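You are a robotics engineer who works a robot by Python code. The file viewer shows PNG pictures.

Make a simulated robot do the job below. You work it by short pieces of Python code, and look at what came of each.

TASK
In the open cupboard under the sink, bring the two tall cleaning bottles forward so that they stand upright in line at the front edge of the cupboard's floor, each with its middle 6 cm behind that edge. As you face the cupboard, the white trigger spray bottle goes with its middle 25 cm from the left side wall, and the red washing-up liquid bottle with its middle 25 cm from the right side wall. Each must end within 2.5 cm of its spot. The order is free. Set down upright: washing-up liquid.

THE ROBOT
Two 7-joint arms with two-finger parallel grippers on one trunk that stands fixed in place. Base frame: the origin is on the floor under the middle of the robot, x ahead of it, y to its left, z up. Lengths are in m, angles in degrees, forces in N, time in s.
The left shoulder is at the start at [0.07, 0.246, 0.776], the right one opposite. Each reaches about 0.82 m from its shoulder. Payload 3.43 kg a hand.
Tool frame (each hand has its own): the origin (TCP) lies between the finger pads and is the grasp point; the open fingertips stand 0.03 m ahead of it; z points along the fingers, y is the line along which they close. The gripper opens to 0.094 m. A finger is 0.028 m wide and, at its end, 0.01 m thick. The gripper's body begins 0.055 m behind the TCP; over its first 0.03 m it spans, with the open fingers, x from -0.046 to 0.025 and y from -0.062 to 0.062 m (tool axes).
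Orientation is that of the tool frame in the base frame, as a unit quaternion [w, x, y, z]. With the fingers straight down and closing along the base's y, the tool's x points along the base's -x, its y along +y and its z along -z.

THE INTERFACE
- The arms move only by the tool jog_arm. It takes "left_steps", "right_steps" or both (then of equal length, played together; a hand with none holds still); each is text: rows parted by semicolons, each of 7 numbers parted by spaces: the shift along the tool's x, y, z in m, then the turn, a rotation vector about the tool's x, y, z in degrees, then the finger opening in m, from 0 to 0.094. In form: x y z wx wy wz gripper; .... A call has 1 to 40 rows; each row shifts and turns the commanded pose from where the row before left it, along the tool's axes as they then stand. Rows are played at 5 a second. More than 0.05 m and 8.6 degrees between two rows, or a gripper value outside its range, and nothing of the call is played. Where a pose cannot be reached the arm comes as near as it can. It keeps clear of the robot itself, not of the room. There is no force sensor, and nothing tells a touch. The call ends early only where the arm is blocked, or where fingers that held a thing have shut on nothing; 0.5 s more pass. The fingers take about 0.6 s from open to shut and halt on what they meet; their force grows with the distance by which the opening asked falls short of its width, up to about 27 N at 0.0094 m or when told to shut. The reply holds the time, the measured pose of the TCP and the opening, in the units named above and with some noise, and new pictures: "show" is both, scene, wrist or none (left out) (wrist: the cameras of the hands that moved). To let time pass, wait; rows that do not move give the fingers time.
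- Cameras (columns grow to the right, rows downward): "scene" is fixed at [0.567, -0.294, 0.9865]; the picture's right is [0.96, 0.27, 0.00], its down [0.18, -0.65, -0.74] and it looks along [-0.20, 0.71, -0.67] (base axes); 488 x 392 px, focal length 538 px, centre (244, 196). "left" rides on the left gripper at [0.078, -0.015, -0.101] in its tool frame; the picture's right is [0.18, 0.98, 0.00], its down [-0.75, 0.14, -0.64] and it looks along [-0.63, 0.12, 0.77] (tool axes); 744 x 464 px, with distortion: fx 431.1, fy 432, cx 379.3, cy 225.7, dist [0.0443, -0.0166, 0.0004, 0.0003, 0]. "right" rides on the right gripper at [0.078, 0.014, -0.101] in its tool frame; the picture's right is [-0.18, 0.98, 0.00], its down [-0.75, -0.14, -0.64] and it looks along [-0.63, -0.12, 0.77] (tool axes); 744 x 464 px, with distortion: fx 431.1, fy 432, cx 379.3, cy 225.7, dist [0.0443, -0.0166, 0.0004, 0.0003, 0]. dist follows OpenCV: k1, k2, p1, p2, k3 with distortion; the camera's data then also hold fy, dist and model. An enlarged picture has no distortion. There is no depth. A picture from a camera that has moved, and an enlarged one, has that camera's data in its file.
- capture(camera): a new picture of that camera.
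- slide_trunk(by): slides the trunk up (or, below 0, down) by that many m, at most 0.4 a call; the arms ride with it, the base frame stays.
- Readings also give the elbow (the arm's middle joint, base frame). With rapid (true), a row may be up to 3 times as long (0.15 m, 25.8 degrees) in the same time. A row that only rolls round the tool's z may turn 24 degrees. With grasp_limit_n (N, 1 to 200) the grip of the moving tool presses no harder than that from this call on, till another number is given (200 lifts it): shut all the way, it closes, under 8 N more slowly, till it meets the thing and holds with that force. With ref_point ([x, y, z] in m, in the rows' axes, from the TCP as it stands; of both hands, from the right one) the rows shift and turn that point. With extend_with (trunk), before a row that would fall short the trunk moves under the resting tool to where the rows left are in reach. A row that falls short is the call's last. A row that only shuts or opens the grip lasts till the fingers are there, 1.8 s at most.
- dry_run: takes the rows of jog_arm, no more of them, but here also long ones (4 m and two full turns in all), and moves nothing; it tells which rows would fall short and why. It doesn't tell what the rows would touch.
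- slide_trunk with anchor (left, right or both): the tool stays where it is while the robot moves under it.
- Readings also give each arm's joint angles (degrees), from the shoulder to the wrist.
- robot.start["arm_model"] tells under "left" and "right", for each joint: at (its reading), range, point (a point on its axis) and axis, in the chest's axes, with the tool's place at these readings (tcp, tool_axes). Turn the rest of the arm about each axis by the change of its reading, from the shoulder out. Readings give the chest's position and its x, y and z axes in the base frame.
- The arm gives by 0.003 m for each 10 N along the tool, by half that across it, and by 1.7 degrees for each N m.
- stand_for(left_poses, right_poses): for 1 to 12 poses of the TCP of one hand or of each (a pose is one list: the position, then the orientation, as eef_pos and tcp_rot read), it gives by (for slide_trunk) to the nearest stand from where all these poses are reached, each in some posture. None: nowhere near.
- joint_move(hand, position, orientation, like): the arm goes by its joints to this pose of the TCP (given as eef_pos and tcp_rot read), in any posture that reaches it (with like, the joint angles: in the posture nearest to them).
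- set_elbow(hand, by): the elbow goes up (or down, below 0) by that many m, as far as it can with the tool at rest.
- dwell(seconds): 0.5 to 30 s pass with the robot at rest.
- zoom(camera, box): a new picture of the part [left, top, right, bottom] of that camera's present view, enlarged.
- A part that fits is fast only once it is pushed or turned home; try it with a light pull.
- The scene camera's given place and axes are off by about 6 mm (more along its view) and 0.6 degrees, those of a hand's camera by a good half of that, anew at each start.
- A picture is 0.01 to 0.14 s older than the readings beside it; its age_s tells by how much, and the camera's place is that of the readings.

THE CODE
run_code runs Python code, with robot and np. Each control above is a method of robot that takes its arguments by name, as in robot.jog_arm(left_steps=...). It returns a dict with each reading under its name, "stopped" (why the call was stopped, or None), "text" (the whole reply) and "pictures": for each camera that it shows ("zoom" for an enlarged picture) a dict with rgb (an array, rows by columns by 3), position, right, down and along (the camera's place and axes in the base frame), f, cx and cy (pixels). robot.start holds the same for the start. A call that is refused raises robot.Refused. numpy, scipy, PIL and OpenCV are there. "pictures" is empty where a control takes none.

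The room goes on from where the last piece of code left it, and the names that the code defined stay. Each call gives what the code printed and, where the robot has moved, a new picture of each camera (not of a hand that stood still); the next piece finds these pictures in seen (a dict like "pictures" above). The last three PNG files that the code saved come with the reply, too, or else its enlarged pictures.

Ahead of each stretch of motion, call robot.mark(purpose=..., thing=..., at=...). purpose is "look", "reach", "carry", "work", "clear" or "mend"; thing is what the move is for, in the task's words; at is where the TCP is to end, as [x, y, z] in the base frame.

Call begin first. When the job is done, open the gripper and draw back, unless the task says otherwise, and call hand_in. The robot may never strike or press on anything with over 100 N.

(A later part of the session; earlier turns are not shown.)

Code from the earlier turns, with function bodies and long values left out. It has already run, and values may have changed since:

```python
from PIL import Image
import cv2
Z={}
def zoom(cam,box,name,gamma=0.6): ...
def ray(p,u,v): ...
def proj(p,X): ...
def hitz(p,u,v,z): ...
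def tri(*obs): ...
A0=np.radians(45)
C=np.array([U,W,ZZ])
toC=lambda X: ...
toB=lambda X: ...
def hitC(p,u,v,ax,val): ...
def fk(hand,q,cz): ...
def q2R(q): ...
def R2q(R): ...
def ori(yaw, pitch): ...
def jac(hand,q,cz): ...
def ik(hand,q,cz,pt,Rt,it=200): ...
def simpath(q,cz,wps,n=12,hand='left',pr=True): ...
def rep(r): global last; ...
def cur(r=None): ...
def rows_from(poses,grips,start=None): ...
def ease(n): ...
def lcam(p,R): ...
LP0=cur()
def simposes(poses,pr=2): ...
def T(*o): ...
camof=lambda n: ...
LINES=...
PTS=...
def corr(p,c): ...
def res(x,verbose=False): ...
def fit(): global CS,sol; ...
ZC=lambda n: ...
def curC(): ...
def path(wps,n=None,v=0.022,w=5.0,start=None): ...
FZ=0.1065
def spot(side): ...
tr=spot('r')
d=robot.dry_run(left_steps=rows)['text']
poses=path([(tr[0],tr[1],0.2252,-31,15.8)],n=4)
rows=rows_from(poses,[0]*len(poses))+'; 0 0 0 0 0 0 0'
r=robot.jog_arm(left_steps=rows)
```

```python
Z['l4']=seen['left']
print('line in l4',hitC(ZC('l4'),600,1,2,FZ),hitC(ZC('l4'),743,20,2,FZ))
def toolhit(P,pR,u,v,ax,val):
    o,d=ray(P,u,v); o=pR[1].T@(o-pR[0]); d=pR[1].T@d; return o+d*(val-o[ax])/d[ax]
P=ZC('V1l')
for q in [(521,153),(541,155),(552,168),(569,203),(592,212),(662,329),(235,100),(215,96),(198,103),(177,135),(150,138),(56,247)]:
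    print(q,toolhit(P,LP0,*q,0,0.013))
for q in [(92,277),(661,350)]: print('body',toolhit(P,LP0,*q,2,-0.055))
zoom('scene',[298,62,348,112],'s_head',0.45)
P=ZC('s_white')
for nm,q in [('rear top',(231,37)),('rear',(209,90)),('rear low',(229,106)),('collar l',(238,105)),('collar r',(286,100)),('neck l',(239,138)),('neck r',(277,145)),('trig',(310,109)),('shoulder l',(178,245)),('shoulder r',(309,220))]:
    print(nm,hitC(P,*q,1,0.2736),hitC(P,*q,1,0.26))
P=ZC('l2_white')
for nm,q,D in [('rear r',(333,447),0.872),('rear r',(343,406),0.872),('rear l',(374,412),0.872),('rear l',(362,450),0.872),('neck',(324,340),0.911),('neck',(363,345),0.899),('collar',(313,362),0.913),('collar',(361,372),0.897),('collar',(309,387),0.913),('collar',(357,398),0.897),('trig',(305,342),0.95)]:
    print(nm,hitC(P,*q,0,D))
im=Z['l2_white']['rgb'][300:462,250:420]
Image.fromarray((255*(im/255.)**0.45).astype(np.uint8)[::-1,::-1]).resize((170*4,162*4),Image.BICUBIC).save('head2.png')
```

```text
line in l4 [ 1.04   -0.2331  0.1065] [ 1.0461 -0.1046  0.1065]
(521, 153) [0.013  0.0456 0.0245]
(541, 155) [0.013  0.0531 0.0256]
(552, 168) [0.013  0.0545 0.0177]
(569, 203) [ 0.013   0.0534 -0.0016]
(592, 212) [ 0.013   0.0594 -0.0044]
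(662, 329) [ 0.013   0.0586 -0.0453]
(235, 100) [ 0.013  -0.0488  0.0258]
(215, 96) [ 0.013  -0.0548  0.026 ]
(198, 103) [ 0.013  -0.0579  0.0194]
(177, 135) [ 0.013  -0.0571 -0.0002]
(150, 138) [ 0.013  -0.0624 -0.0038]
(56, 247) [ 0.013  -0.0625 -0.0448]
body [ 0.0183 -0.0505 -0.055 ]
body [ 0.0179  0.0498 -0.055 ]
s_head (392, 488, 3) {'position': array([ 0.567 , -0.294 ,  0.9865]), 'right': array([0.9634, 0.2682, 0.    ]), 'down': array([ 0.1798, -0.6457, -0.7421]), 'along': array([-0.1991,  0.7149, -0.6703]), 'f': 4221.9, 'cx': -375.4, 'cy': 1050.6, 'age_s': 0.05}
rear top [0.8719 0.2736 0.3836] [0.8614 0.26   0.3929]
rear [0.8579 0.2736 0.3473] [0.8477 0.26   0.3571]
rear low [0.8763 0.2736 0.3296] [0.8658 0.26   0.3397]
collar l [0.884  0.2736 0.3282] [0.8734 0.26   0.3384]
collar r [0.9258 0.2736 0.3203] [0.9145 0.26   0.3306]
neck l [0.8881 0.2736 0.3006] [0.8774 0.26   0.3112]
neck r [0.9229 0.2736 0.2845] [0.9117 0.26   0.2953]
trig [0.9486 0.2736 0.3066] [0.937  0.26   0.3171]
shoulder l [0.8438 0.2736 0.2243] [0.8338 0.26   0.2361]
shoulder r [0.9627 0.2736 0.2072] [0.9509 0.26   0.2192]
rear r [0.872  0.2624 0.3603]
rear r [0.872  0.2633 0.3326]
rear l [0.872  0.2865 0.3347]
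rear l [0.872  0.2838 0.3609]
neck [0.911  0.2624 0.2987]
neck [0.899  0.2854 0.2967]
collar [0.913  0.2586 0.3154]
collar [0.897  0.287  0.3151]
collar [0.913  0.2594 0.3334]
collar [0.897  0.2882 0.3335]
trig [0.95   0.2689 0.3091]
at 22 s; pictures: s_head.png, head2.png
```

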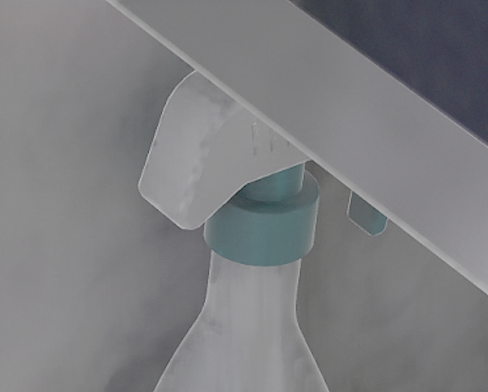

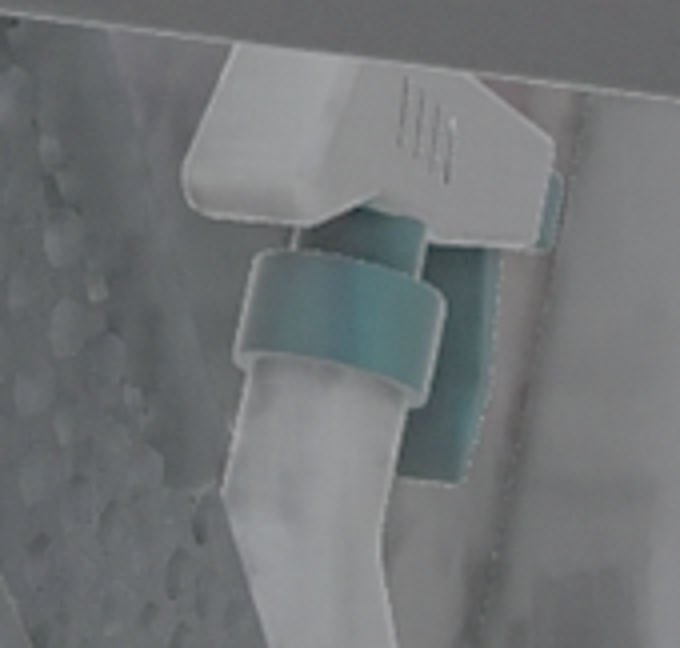

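```python
LINES['back']+=[('l4',600,1),('l4',743,20)]
fit()
cov=np.linalg.inv(sol.jac.T@sol.jac); gvec=np.zeros(32); gvec[22]=1; gvec[18]=0.905; gvec[30]=-1
print('gap',gvec@sol.x,np.sqrt(gvec@cov@gvec))
wc=sol.x[29:31].copy()
dirv=lambda y:np.array([np.cos(np.radians(y)),np.sin(np.radians(y))])
c0=curC()
back=np.r_[c0[:2]-0.088*dirv(-31),0.262,-31,14]
pA=path([back],n=6)
pre=np.r_[wc-0.085*dirv(62),0.312,62,0]
pB=path([(0.515,-0.09,0.285,-16,12),(0.67,0.06,0.308,20,6),(0.82,0.155,0.312,52,1),pre],start=back,v=0.027,w=5.5)
pC=path([np.r_[wc-0.014*dirv(62),0.312,62,0]],start=pre,n=6)
def handpts(p,R,g):
    P=[[x,sy*(g/2+t),z] for x in(-.014,.014) for sy in(-1,1) for t,z in((0,.03),(.01,.03),(0,0),(.015,0),(0,-.055),(.015,-.055))]+[[x,y,z] for x in(-.046,.025) for y in(-.05,.05) for z in(-.055,-.085)]+[[.09,-.015,-.08]]
    return (C@(p+np.array(P)@R.T).T).T
print([round(float(np.linalg.norm(handpts(p,R,0.082)[:,:2]-c0[:2],axis=1).min()),3) for p,R in pA+pB[:10]])
print('maxW',handpts(*pC[-1],0.046)[:,1].max())
simposes(pA+pB+pC,3); print(len(pA),len(pB))
al=pA+pB+pC
print(robot.dry_run(left_steps=rows_from(al[:40],[0.082]*40))['text'])
```

```text
redcap s_red [ 0.6 -0.1]
redcap l2_red [ 0.5 -0.5]
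redcap l_red [ 0.2 -0.4]
redcap l3 [-0.2  0.4]
redtop l2_red [-0.3 -0.1]
redtop l_red [0. 0.]
wmid s_white [0.1 0.1]
wmid l2_white [0.1 0. ]
[[ 0.1 -0.  -0.5  0.5 -0.5 -1.2]
 [-0.2  0.5  0.1  1.5  0.5 -1. ]
 [ 0.2 -0.5  0.8 -0.5 -0.2  0.3]] 12.340695436019647
yaw -0.0041 +- 0.0028
Df 0.5217 +- 0.0017
Dp 0.5342 +- 0.0018
Wr -0.4788 +- 0.0047
Wl 0.3113 +- 0.0043
Db 1.0412 +- 0.0036
fz 0.1066 +- 0.0013
rD 0.9528 +- 0.0019
rW 0.1317 +- 0.0019
rz1 0.3027 +- 0.002
rz2 0.3316 +- 0.0021
wD 0.9048 +- 0.0033
wW 0.2735 +- 0.0033
wz 0.3245 +- 0.0022
gap 0.034089328697593124 0.00239405548616774
[0.041, 0.041, 0.043, 0.051, 0.062, 0.069, 0.067, 0.068, 0.073, 0.08, 0.094, 0.11, 0.128, 0.15, 0.17, 0.186]
maxW 0.303124679017831
0 [ 0.575 -0.227  0.231] [118. -11.   2. 113.   0.  83. -22.] 0.0 elb [ 0.372 -0.102  0.613] wr [ 0.418 -0.133  0.282] cam [ 0.466 -0.179  0.183]
3 [ 0.529 -0.2    0.252] [123. -15.   5. 125.   1.  91. -22.] 0.0 elb [ 0.344 -0.108  0.634] wr [ 0.371 -0.105  0.3  ] cam [ 0.421 -0.152  0.202]
6 [ 0.508 -0.175  0.265] [126. -17.   7. 132.   3.  96. -21.] 0.0 elb [ 0.331 -0.108  0.645] wr [ 0.347 -0.085  0.31 ] cam [ 0.399 -0.131  0.213]
9 [ 0.511 -0.119  0.279] [127. -16.   6. 138.   7. 101. -20.] 0.0 elb [ 0.335 -0.102  0.653] wr [ 0.338 -0.052  0.321] cam [ 0.398 -0.091  0.225]
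12 [ 0.532 -0.051  0.292] [128. -11.   2. 142.  12. 104. -18.] 0.0 elb [ 0.355 -0.087  0.657] wr [ 0.347 -0.025  0.328] cam [ 0.417 -0.05   0.234]
15 [0.607 0.015 0.303] [128.  -1.  -9. 135.  16.  97. -19.] 0.0 elb [ 0.398 -0.049  0.663] wr [ 0.421 -0.01   0.33 ] cam [ 0.499 -0.014  0.24 ]
18 [0.693 0.076 0.309] [126.  10. -16. 119.  27.  89. -27.] 0.0 elb [ 0.439 -0.008  0.651] wr [ 0.521 -0.004  0.326] cam [0.602 0.017 0.24 ]
21 [0.773 0.123 0.311] [119.  19. -18.  95.  42.  85. -43.] 0.0 elb [0.473 0.019 0.614] wr [ 0.632 -0.004  0.319] cam [0.706 0.042 0.238]
24 [0.833 0.166 0.312] [108.  26. -16.  69.  54.  85. -59.] 0.0 elb [0.497 0.041 0.56 ] wr [0.724 0.011 0.314] cam [0.787 0.074 0.235]
27 [0.865 0.198 0.312] [ 98.  31. -13.  49.  61.  87. -71.] 0.0 elb [0.507 0.059 0.511] wr [0.776 0.031 0.312] cam [0.831 0.102 0.234]
30 [0.882 0.23  0.312] [ 94.  35. -12.  41.  62.  83. -73.] 0.0 elb [0.511 0.079 0.494] wr [0.792 0.062 0.312] cam [0.847 0.134 0.234]
33 [0.898 0.261 0.312] [ 87.  39.  -8.  30.  64.  79. -77.] 0.0 elb [0.51  0.099 0.465] wr [0.809 0.093 0.312] cam [0.864 0.165 0.234]
6 22
every row is in reach
at 22 s; pictures: scene
```

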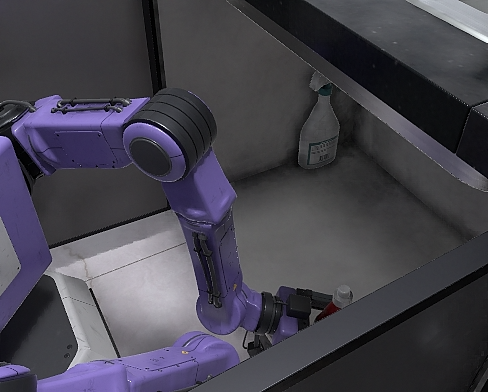

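```python
robot.mark(purpose='clear',thing='red washing-up liquid bottle',at=[float(x) for x in pA[-1][0]])
r=robot.jog_arm(left_steps=rows_from(pA,[0.082]*len(pA))); rep(r)
if r['stopped'] is None:
    pB=path([(0.52,-0.09,0.285,-16,12),(0.67,0.06,0.308,20,6),(0.82,0.155,0.312,52,1),pre],v=0.027,w=5.5)
    gs=[max(0.05,0.082-0.004*max(0,i-5)) for i in range(len(pB))]
    robot.mark(purpose='reach',thing='white trigger spray bottle',at=[float(x) for x in pC[-1][0]])
    rep(robot.jog_arm(left_steps=rows_from(pB,gs)))
    zoom('left',[230,0,530,280],'l5',0.45)
    P5=cur()
    zoom('scene',[270,55,390,185],'s_p5',0.5)
```

```text
t 23.2 stopped None chest [-0.0005, 0.0005, 0.5067]
left tcpC [ 0.5063 -0.1864  0.2629] yaw -30.9 pitch 14.3 roll 0.1 grip 0.0816 elbC [ 0.3601 -0.0907  0.6434] [125.0, -10.0, 9.2, 130.5, -2.7, 98.4, -29.1]
right tcpC [ 0.3287 -0.269   0.181 ] yaw -45.0 pitch 90.0 roll 0.0 grip 0.0939 elbC [ 0.1074 -0.3689  0.6058] [114.9, -8.5, 42.1, 92.9, 110.9, 49.7, -118.0]
t 28.0 stopped None chest [0.0001, 0.0003, 0.5056]
left tcpC [0.8663 0.1971 0.3104] yaw 61.8 pitch 0.2 roll -0.1 grip 0.05 elbC [0.5104 0.0727 0.5111] [97.9, 33.5, -7.6, 48.1, 54.6, 89.2, -73.0]
right tcpC [ 0.3287 -0.2689  0.1811] yaw -45.0 pitch 90.0 roll 0.0 grip 0.0939 elbC [ 0.1074 -0.3689  0.6058] [114.9, -8.5, 42.1, 93.0, 110.9, 49.7, -118.0]
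l5 (462, 744, 3) {'position': array([0.5173, 0.6592, 0.2326]), 'right': array([-0.9405, -0.2847, -0.1858]), 'down': array([ 0.0472, -0.6506,  0.7579]), 'along': array([-0.3366,  0.704 ,  0.6253]), 'f': 718.5, 'cx': 370.8, 'cy': 371.5, 'age_s': 0.045}
s_p5 (392, 488, 3) {'position': array([ 0.567 , -0.294 ,  0.9865]), 'right': array([0.9634, 0.2682, 0.    ]), 'down': array([ 0.1798, -0.6457, -0.7421]), 'along': array([-0.1991,  0.7149, -0.6703]), 'f': 1623.8, 'cx': -15.3, 'cy': 425.2, 'age_s': 0.062}
at 28 s; pictures: scene, left, l5.png, s_p5.png
```

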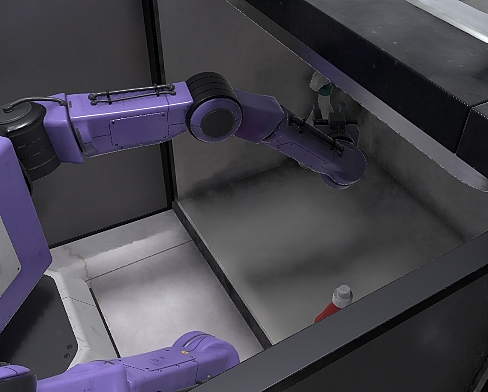

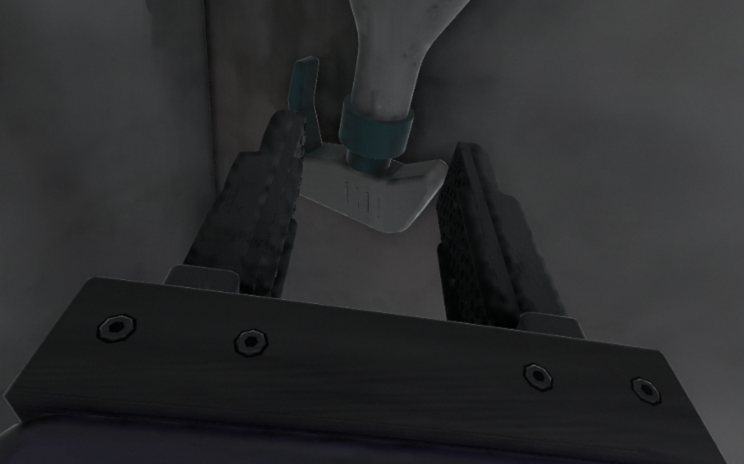

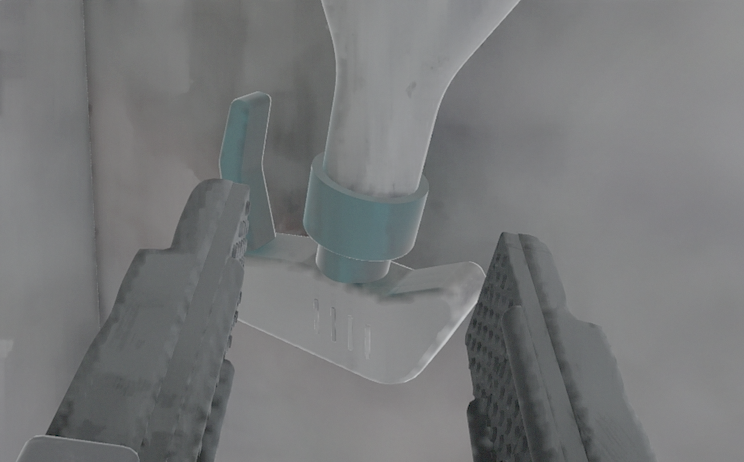

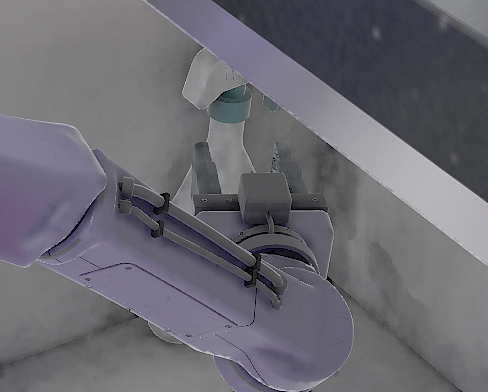

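```python
PTS['wmid'].append(('l5',366,203)); LINES['blv']+=[('l5',86,40),('l5',100,320)]
fit(); wc=sol.x[29:31].copy()
cov=np.linalg.inv(sol.jac.T@sol.jac); print('gap',gvec@sol.x,np.sqrt(gvec@cov@gvec))
print('trigger tip',T((ZC('l5'),252,96),(ZC('s_head'),368,229)))
print('tail',T((ZC('l5'),464,293),(ZC('s_head'),191,229),(ZC('l2_white'),343,406)))
print('tail far',T((ZC('l5'),475,263),(ZC('l2_white'),371,410)))
print('stem',T((ZC('l5'),353,258),(ZC('l2_white'),330,401)))
P=ZC('l5'); im=(255*(Z['l5']['rgb']/255.)**0.45).astype(np.uint8).copy()
for z,rad in((0.3155,0.0165),(0.3335,0.0165),(0.297,0.013)):
    for a in np.linspace(0,2*np.pi,40):
        u,v=proj(P,toB([wc[0]+rad*np.cos(a),wc[1]+rad*np.sin(a),z])); cv2.circle(im,(int(round(u)),int(round(v))),1,(255,255,0),-1)
Image.fromarray(im).save('ov.png')
print('neck in tool',P5[1].T@(toB([*wc,0.3155])-P5[0]))
```

```text
redcap s_red [0.3 0.1]
redcap l2_red [ 0.3 -0.4]
redcap l_red [ 0.4 -0.3]
redcap l3 [-0.1  0.3]
redtop l2_red [-0.5 -0.2]
redtop l_red [0.1 0.1]
wmid s_white [ 0.1 -0. ]
wmid l2_white [-0. -0.]
wmid l5 [ 0. -0.]
[[ 0.  -0.  -0.6  0.5 -0.4 -1.3]
 [ 0.2  0.4  0.3  1.5  0.6 -1. ]
 [ 0.2 -0.6  1.  -0.5 -0.2  0.4]] 12.933259710343744
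yaw -0.0044 +- 0.0028
Df 0.5224 +- 0.0015
Dp 0.5345 +- 0.0017
Wr -0.479 +- 0.0046
Wl 0.3133 +- 0.0036
Db 1.0432 +- 0.003
fz 0.1059 +- 0.0011
rD 0.9535 +- 0.0017
rW 0.1327 +- 0.0015
rz1 0.3023 +- 0.0019
rz2 0.3311 +- 0.002
wD 0.9065 +- 0.0015
wW 0.2754 +- 0.002
wz 0.3243 +- 0.0019
gap 0.03400133509128889 0.0021076101138354604
trigger tip (array([0.949 , 0.2766, 0.308 ]), array([0.0001, 0.0001]))
tail (array([0.8715, 0.2658, 0.3334]), array([0.0024, 0.0021, 0.0021]))
tail far (array([0.8732, 0.2856, 0.3335]), array([0.0002, 0.0002]))
stem (array([0.906 , 0.2738, 0.3404]), array([0.0013, 0.0013]))
neck in tool [-0.0055  0.0015  0.0879]
at 28 s; pictures: ov.png
```

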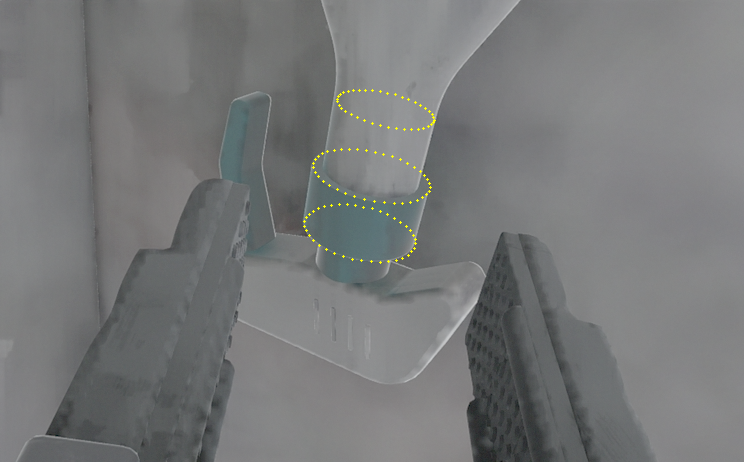

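```python
gp=np.r_[wc-0.0135*dirv(62)+0.0008*dirv(152),0.313,62,0]
pC=path([gp],n=7)
rows=rows_from(pC,[0.044]*len(pC))+'; 0 0 0 0 0 0 0.044'
d=robot.dry_run(left_steps=rows)['text'];print(d)
if 'every row' in d:
    robot.mark(purpose='reach',thing='white trigger spray bottle',at=[float(x) for x in pC[-1][0]])
    r=robot.jog_arm(left_steps=rows); rep(r)
    zoom('left',[230,60,530,340],'l6a',0.45)
    if r['stopped'] is None and np.linalg.norm(curC()[:3]-gp[:3])<0.004:
        rep(robot.jog_arm(left_steps='0 0 0 0 0 0 0',grasp_limit_n=27))
    zoom('left',[230,60,530,340],'l6',0.45)
    zoom('scene',[285,60,365,140],'s_p6',0.5)
```

```text
every row is in reach
t 29.9 stopped None chest [0.0001, 0.0003, 0.5056]
left tcpC [0.8984 0.2629 0.3132] yaw 62.0 pitch -0.1 roll -0.0 grip 0.0436 elbC [0.5135 0.1037 0.4657] [87.0, 40.7, -2.7, 29.8, 57.8, 80.4, -77.9]
right tcpC [ 0.3286 -0.2691  0.1811] yaw -45.0 pitch 90.0 roll 0.0 grip 0.0939 elbC [ 0.1074 -0.3689  0.6058] [114.9, -8.5, 42.1, 93.0, 110.9, 49.7, -118.0]
l6a (462, 744, 3) {'position': array([0.4933, 0.7301, 0.2352]), 'right': array([-0.9399, -0.2884, -0.1831]), 'down': array([ 0.0546, -0.6559,  0.7529]), 'along': array([-0.3372,  0.6977,  0.6322]), 'f': 715.9, 'cx': 370.8, 'cy': 272.9, 'age_s': 0.039}
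t 30.8 stopped None chest [0.0001, 0.0003, 0.5056]
left tcpC [0.8994 0.2645 0.314 ] yaw 62.1 pitch -0.0 roll -0.1 grip 0.0324 elbC [0.5118 0.1062 0.4632] [86.6, 40.8, -2.4, 29.2, 58.0, 80.2, -78.2]
right tcpC [ 0.3287 -0.2688  0.1811] yaw -45.0 pitch 90.0 roll 0.0 grip 0.0939 elbC [ 0.1074 -0.3689  0.6058] [114.9, -8.5, 42.1, 92.9, 110.9, 49.7, -118.0]
l6 (462, 744, 3) {'position': array([0.493 , 0.7315, 0.2362]), 'right': array([-0.9391, -0.289 , -0.1861]), 'down': array([ 0.0524, -0.6555,  0.7533]), 'along': array([-0.3398,  0.6976,  0.6308]), 'f': 715.9, 'cx': 370.8, 'cy': 272.9, 'age_s': 0.02}
s_p6 (392, 488, 3) {'position': array([ 0.567 , -0.294 ,  0.9865]), 'right': array([0.9634, 0.2682, 0.    ]), 'down': array([ 0.1798, -0.6457, -0.7421]), 'along': array([-0.1991,  0.7149, -0.6703]), 'f': 2638.7, 'cx': -152.9, 'cy': 666.4, 'age_s': 0.07}
at 31 s; pictures: scene, left, l6a.png, l6.png, s_p6.png
```

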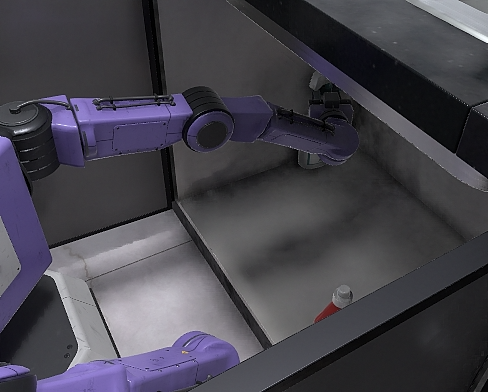

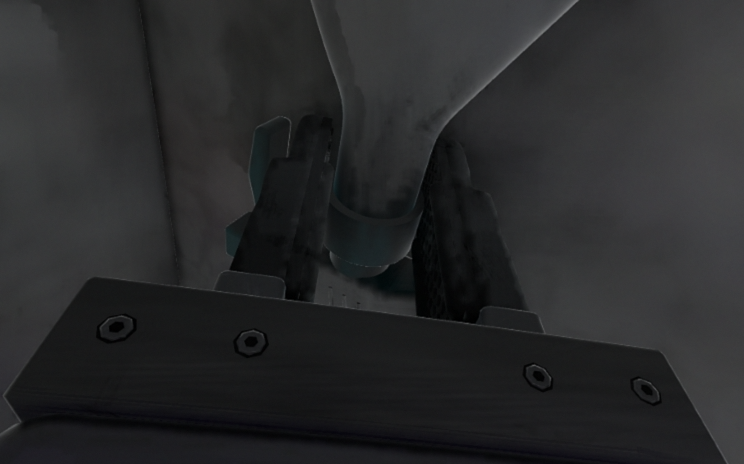

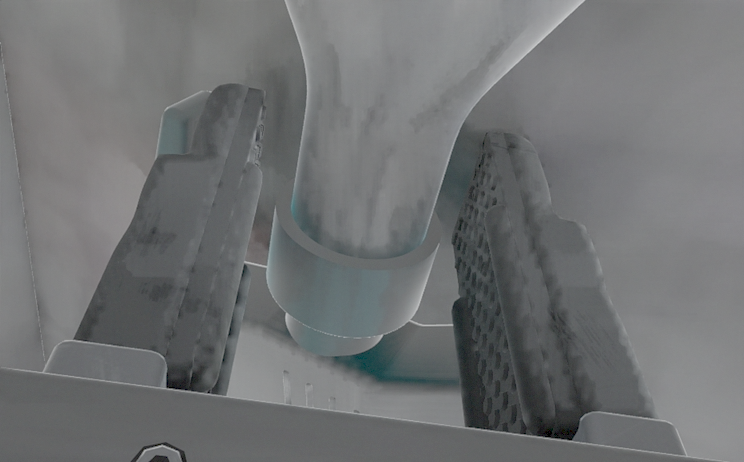

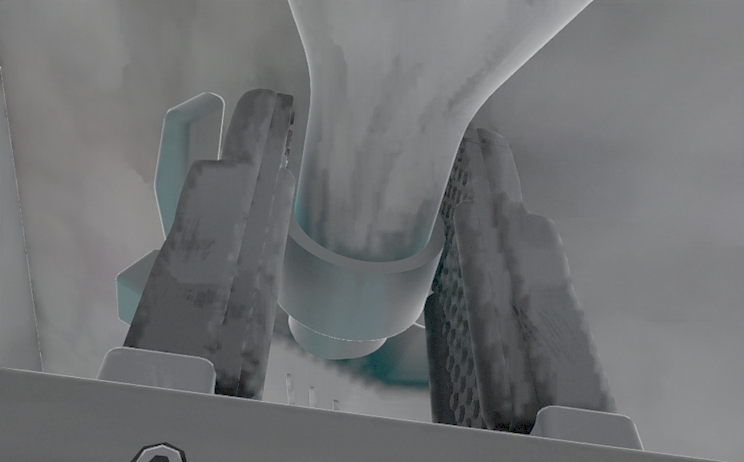

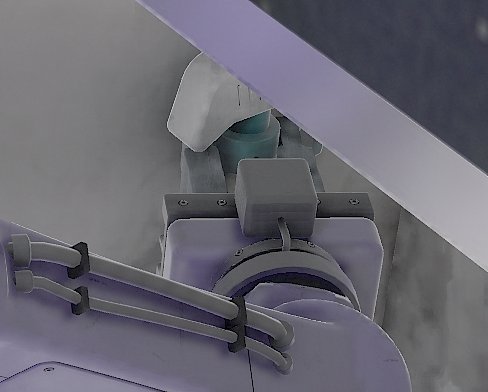

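```python
g2=curC(); tl=spot('l'); print(tl,spot('r'))
yl=34; tp=tl[:2]-0.013*dirv(yl)
poses=path([(0.888,0.251,0.333,61,0),(0.78,0.17,0.338,52,0),(0.64,0.09,0.338,40,0),(tp[0],tp[1],0.331,yl,0)],v=0.021)
ex=path([(tp[0],tp[1],0.313,yl,0)],start=(tp[0],tp[1],0.331,yl,0),n=2)+path([np.r_[tp-0.09*dirv(yl),0.313,yl,12]],start=(tp[0],tp[1],0.313,yl,0),n=5)
simposes(poses+ex,3)
print(robot.dry_run(left_steps=rows_from(poses+ex,[0]*40))['text'])
rows=rows_from(poses,[0]*len(poses))
d=robot.dry_run(left_steps=rows)['text'];print(d)
if 'every row' in d:
    robot.mark(purpose='carry',thing='white trigger spray bottle',at=[float(x) for x in toB([tp[0],tp[1],0.313])])
    rep(robot.jog_arm(left_steps=rows))
    zoom('left',[230,60,530,340],'l7',0.6)
    zoom('scene',[160,140,310,300],'s_p7',0.6)
```

```text
[0.5827 0.0608 0.    ] [ 0.5814 -0.2316  0.    ]
0 [0.896 0.26  0.322] [ 92.  41.  -5.  36.  56.  81. -76.] 0.0001 elb [0.513 0.104 0.485] wr [0.806 0.093 0.322] cam [0.862 0.164 0.244]
3 [0.872 0.236 0.335] [106.  38. -12.  55.  50.  84. -69.] 0.0001 elb [0.511 0.094 0.54 ] wr [0.776 0.073 0.335] cam [0.834 0.142 0.257]
6 [0.821 0.198 0.338] [117.  31. -16.  78.  44.  89. -59.] 0.0 elb [0.497 0.074 0.592] wr [0.713 0.041 0.337] cam [0.776 0.106 0.26 ]
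9 [0.758 0.156 0.338] [124.  24. -17.  97.  40.  95. -51.] 0.0 elb [0.476 0.049 0.63 ] wr [0.636 0.01  0.338] cam [0.705 0.069 0.26 ]
12 [0.693 0.119 0.338] [129.  17. -14. 112.  37. 101. -44.] 0.0 elb [0.452 0.024 0.654] wr [ 0.558 -0.015  0.338] cam [0.631 0.037 0.26 ]
15 [0.634 0.087 0.338] [130.  11.  -9. 123.  37. 106. -40.] 0.0 elb [ 0.431 -0.001  0.667] wr [ 0.487 -0.034  0.338] cam [0.565 0.011 0.26 ]
18 [0.589 0.063 0.333] [130.   6.  -3. 129.  38. 111. -37.] 0.0 elb [ 0.416 -0.022  0.668] wr [ 0.435 -0.048  0.333] cam [ 0.516 -0.008  0.255]
21 [0.572 0.054 0.322] [127.   4.  -0. 130.  38. 114. -35.] 0.0 elb [ 0.414 -0.035  0.657] wr [ 0.414 -0.053  0.322] cam [ 0.497 -0.015  0.244]
24 [0.544 0.035 0.313] [128.   5.   6. 132.  41. 114. -36.] 0.0 elb [ 0.412 -0.035  0.661] wr [ 0.387 -0.071  0.328] cam [ 0.464 -0.037  0.243]
27 [0.497 0.003 0.313] [131.   6.  17. 135.  48. 116. -38.] 0.0 elb [ 0.406 -0.028  0.674] wr [ 0.343 -0.101  0.352] cam [ 0.41  -0.074  0.258]
every row is in reach
every row is in reach
t 36.1 stopped None chest [0.0003, 0.0006, 0.5058]
left tcpC [0.571  0.0547 0.3288] yaw 34.0 pitch -0.1 roll -0.1 grip 0.0324 elbC [ 0.4108 -0.0325  0.6637] [128.9, 4.4, -0.4, 131.2, 37.8, 114.0, -35.8]
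right tcpC [ 0.3287 -0.2689  0.1808] yaw -45.0 pitch 89.9 roll -0.1 grip 0.0939 elbC [ 0.1074 -0.3689  0.6058] [114.9, -8.5, 42.1, 92.9, 110.9, 49.7, -118.0]
l7 (462, 744, 3) {'position': array([0.361 , 0.3412, 0.252 ]), 'right': array([-0.965 ,  0.1867, -0.1841]), 'down': array([-0.2606, -0.6045,  0.7528]), 'along': array([0.0293, 0.7744, 0.632 ]), 'f': 715.9, 'cx': 370.8, 'cy': 272.9, 'age_s': 0.036}
s_p7 (392, 488, 3) {'position': array([ 0.567 , -0.294 ,  0.9865]), 'right': array([0.9634, 0.2682, 0.    ]), 'down': array([ 0.1798, -0.6457, -0.7421]), 'along': array([-0.1991,  0.7149, -0.6703]), 'f': 1319.3, 'cx': 266.1, 'cy': 137.2, 'age_s': 0.087}
at 36 s; pictures: scene, left, l7.png, s_p7.png
```

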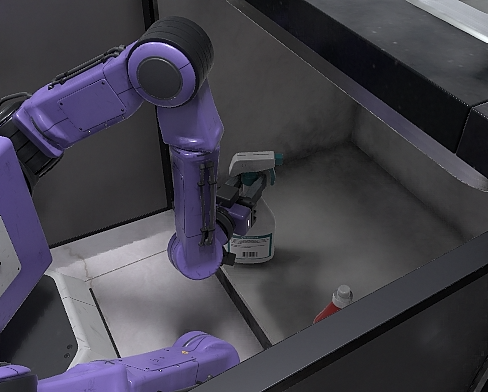

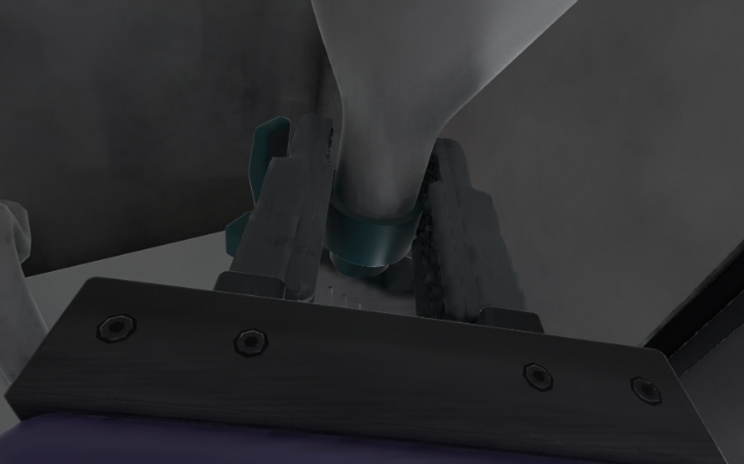

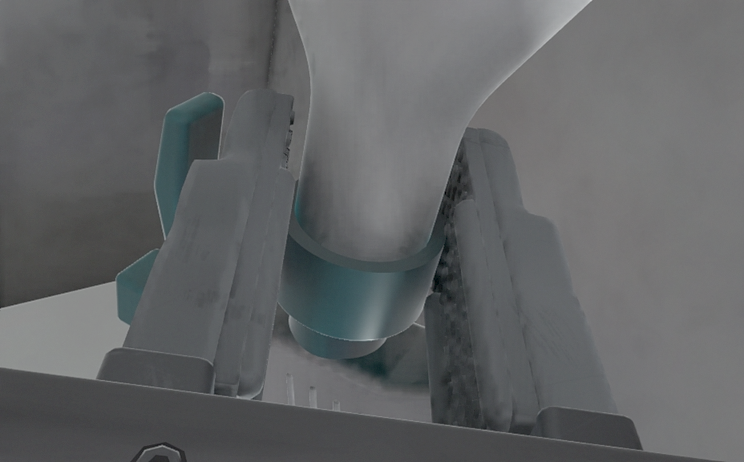

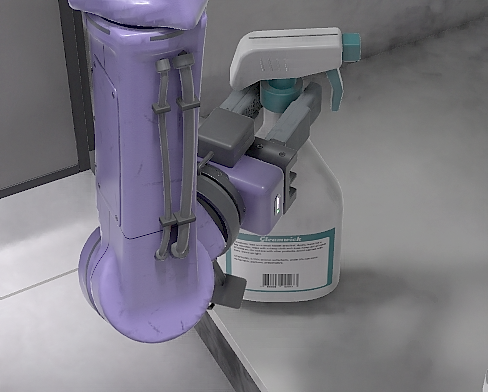

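```python
poses=path([(tp[0],tp[1],0.3115,yl,0)],n=4)
rows=rows_from(poses,[0]*len(poses))+'; 0 0 0 0 0 0 0'
robot.mark(purpose='carry',thing='white trigger spray bottle',at=[float(x) for x in poses[-1][0]])
r=robot.jog_arm(left_steps=rows); rep(r)
endp=np.r_[tp-0.115*dirv(yl),0.315,yl,10]
if r['stopped'] is None and curC()[2]<0.3155:
    robot.mark(purpose='clear',thing='white trigger spray bottle',at=[float(x) for x in toB(endp[:3])])
    rep(robot.jog_arm(left_steps='0 0 0 0 0 0 0.045'))
zoom('left',[230,60,530,340],'l8',0.6)
zoom('scene',[160,140,310,300],'s_p8',0.6)
```

```text
t 37.2 stopped None chest [0.0003, 0.0005, 0.5059]
left tcpC [0.5726 0.0526 0.3125] yaw 34.0 pitch -0.3 roll 0.0 grip 0.0324 elbC [ 0.4207 -0.0385  0.6484] [125.2, 4.4, -0.2, 128.9, 37.7, 114.5, -34.7]
right tcpC [ 0.3287 -0.2689  0.1809] yaw -45.0 pitch 90.0 roll 0.0 grip 0.0939 elbC [ 0.1074 -0.3689  0.6058] [114.9, -8.5, 42.1, 92.9, 110.9, 49.7, -118.0]
t 37.7 stopped None chest [0.0, 0.0002, 0.506]
left tcpC [0.5725 0.0529 0.3127] yaw 34.2 pitch -0.2 roll -0.0 grip 0.0453 elbC [ 0.4194 -0.0384  0.6498] [125.1, 4.4, -0.2, 128.8, 37.7, 114.5, -34.7]
right tcpC [ 0.3287 -0.2689  0.181 ] yaw -45.0 pitch 90.0 roll 0.0 grip 0.0939 elbC [ 0.1074 -0.3689  0.6058] [114.8, -8.6, 42.1, 92.9, 110.9, 49.7, -118.0]
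l8 (462, 744, 3) {'position': array([0.3625, 0.3413, 0.2348]), 'right': array([-0.9654,  0.1854, -0.1835]), 'down': array([-0.2594, -0.6066,  0.7515]), 'along': array([0.028 , 0.7731, 0.6337]), 'f': 715.9, 'cx': 370.8, 'cy': 272.9, 'age_s': 0.048}
s_p8 (392, 488, 3) {'position': array([ 0.567 , -0.294 ,  0.9865]), 'right': array([0.9634, 0.2682, 0.    ]), 'down': array([ 0.1798, -0.6457, -0.7421]), 'along': array([-0.1991,  0.7149, -0.6703]), 'f': 1319.3, 'cx': 266.1, 'cy': 137.2, 'age_s': 0.065}
at 38 s; pictures: scene, left, l8.png, s_p8.png
```

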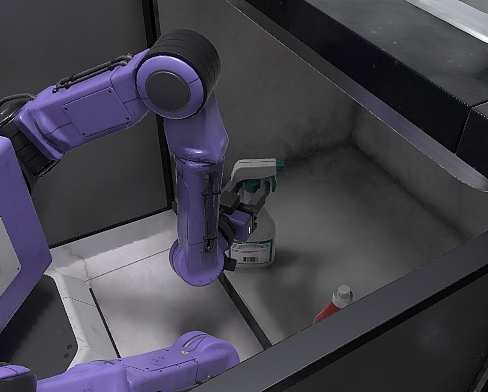

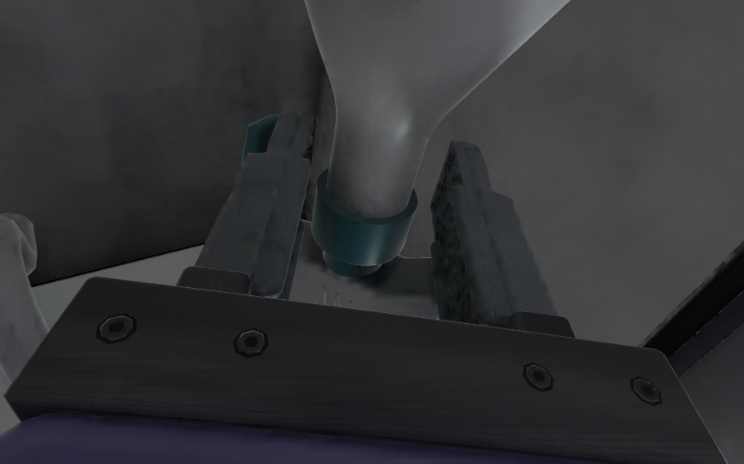

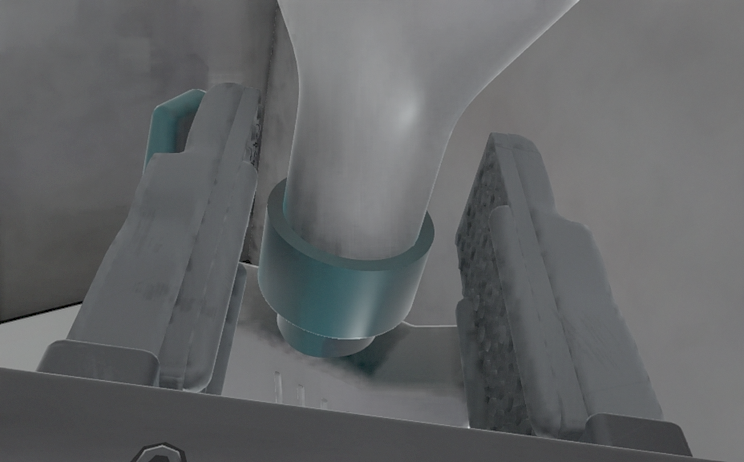

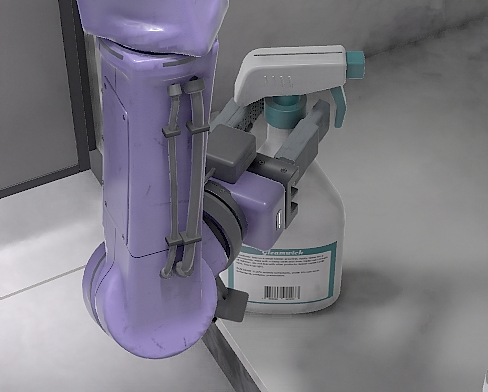

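```python
c0=curC()
poses=path([np.r_[c0[:2]-0.05*dirv(yl),0.312,yl,0],np.r_[c0[:2]-0.12*dirv(yl),0.314,28,6]],n=8)
simposes(poses,2)
gs=[0.045]*4+[0.055,0.07,0.085,0.094]
rows=rows_from(poses,gs)
d=robot.dry_run(left_steps=rows)['text'];print(d)
if 'every row' in d:
    robot.mark(purpose='clear',thing='white trigger spray bottle',at=[float(x) for x in poses[-1][0]])
    rep(robot.jog_arm(left_steps=rows))
    zoom('scene',[150,130,380,340],'s_end',0.6)
    P=ZC('s_end'); im=(255*(Z['s_end']['rgb']/255.)**0.6).astype(np.uint8).copy(); im=cv2.resize(im,None,fx=2,fy=2,interpolation=cv2.INTER_CUBIC)
    for c_,zs in((spot('l'),(0.106,0.3243)),(spot('r'),(0.331,))):
        for z in zs:
            for a in np.linspace(0,2*np.pi,30):
                u,v=2*proj(P,toB([c_[0]+.025*np.cos(a),c_[1]+.025*np.sin(a),z])); cv2.circle(im,(int(u),int(v)),1,(255,255,0),-1)
            u,v=2*proj(P,toB([c_[0],c_[1],z])); cv2.circle(im,(int(u),int(v)),2,(0,255,0),-1)
    Image.fromarray(im).save('ov_end.png')
```

```text
0 [0.565 0.048 0.312] [125.   4.   1. 129.  39. 115. -35.] 0.0 elb [ 0.416 -0.042  0.647] wr [ 0.408 -0.059  0.312] cam [ 0.49  -0.021  0.234]
2 [0.539 0.03  0.312] [125.   1.   6. 130.  42. 119. -36.] 0.0 elb [ 0.406 -0.054  0.646] wr [ 0.382 -0.076  0.312] cam [ 0.464 -0.039  0.234]
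4 [0.507 0.008 0.312] [125.  -2.  13. 131.  45. 122. -37.] 0.0 elb [ 0.393 -0.065  0.648] wr [ 0.346 -0.094  0.317] cam [ 0.428 -0.06   0.237]
6 [ 0.48  -0.009  0.314] [127.  -2.  19. 134.  46. 122. -37.] 0.0 elb [ 0.384 -0.066  0.656] wr [ 0.315 -0.102  0.33 ] cam [ 0.394 -0.075  0.244]
7 [ 0.473 -0.014  0.314] [127.  -2.  20. 135.  46. 122. -37.] 0.0 elb [ 0.382 -0.066  0.659] wr [ 0.306 -0.103  0.334] cam [ 0.384 -0.078  0.247]
every row is in reach
t 39.8 stopped None chest [0.0001, 0.0002, 0.5058]
left tcpC [ 0.4726 -0.0129  0.3138] yaw 27.8 pitch 6.2 roll -0.1 grip 0.094 elbC [ 0.3813 -0.0694  0.6602] [127.5, -2.7, 20.2, 135.2, 46.4, 121.9, -36.2]
right tcpC [ 0.3287 -0.2688  0.181 ] yaw -45.0 pitch 90.0 roll 0.0 grip 0.0939 elbC [ 0.1074 -0.3689  0.6058] [114.9, -8.5, 42.1, 92.9, 110.9, 49.7, -118.0]
s_end (392, 488, 3) {'position': array([ 0.567 , -0.294 ,  0.9865]), 'right': array([0.9634, 0.2682, 0.    ]), 'down': array([ 0.1798, -0.6457, -0.7421]), 'along': array([-0.1991,  0.7149, -0.6703]), 'f': 1005.2, 'cx': 204.8, 'cy': 123.2, 'age_s': 0.092}
at 40 s; pictures: scene, left, s_end.png, ov_end.png
```

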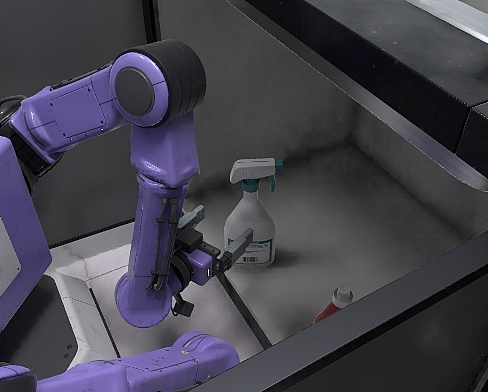

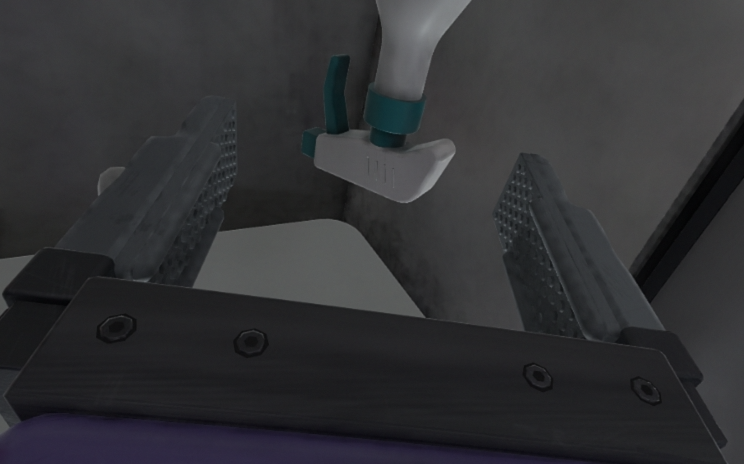

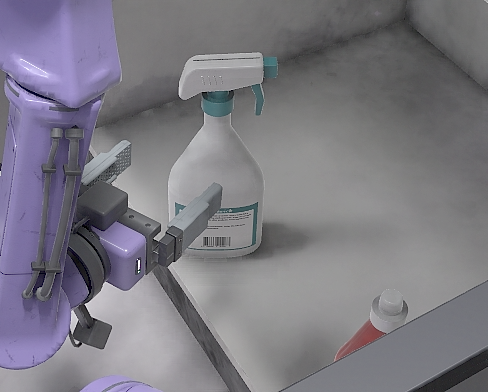

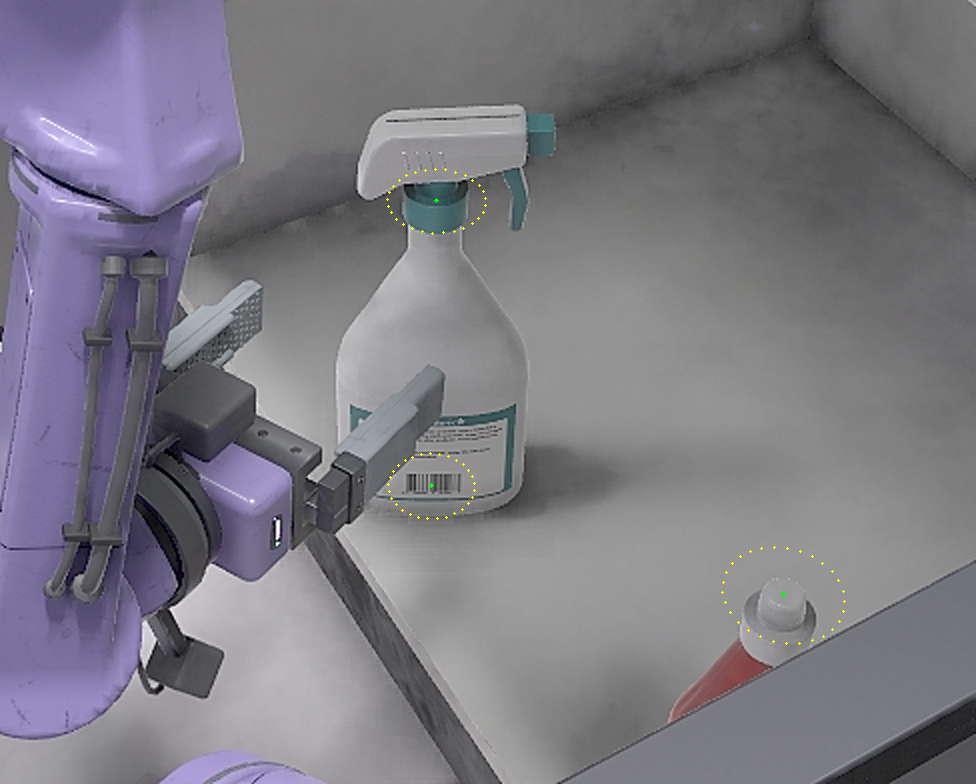

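```python
Z['l9']=seen['left']
wpos,e=T((ZC('l9'),394,109),(ZC('s_end'),218,101.5))
rpos=hitC(ZC('s_end'),391.5,297.5,2,0.331)
yaw,Df,Dp,Wr,Wl,Db,fz=sol.x[18:25]
a=A0+yaw;u=np.array([np.cos(a),np.sin(a),0]);w=np.array([-np.sin(a),np.cos(a),0])
print('white: behind edge',toB(wpos)@u-Df,'from left wall',Wl-toB(wpos)@w,'collar z',wpos[2],e)
print('red: behind edge',toB(rpos)@u-Df,'from right wall',toB(rpos)@w-Wr)
```

```text
white: behind edge 0.05924782740811685 from left wall 0.25146963958461466 collar z 0.32374372362403775 [0.0006 0.0006]
red: behind edge 0.059514174191024116 from right wall 0.24982590432464755
at 40 s; pictures: none, as the robot has not moved
```

Request:
hand_in()

```text
Handed in.
```

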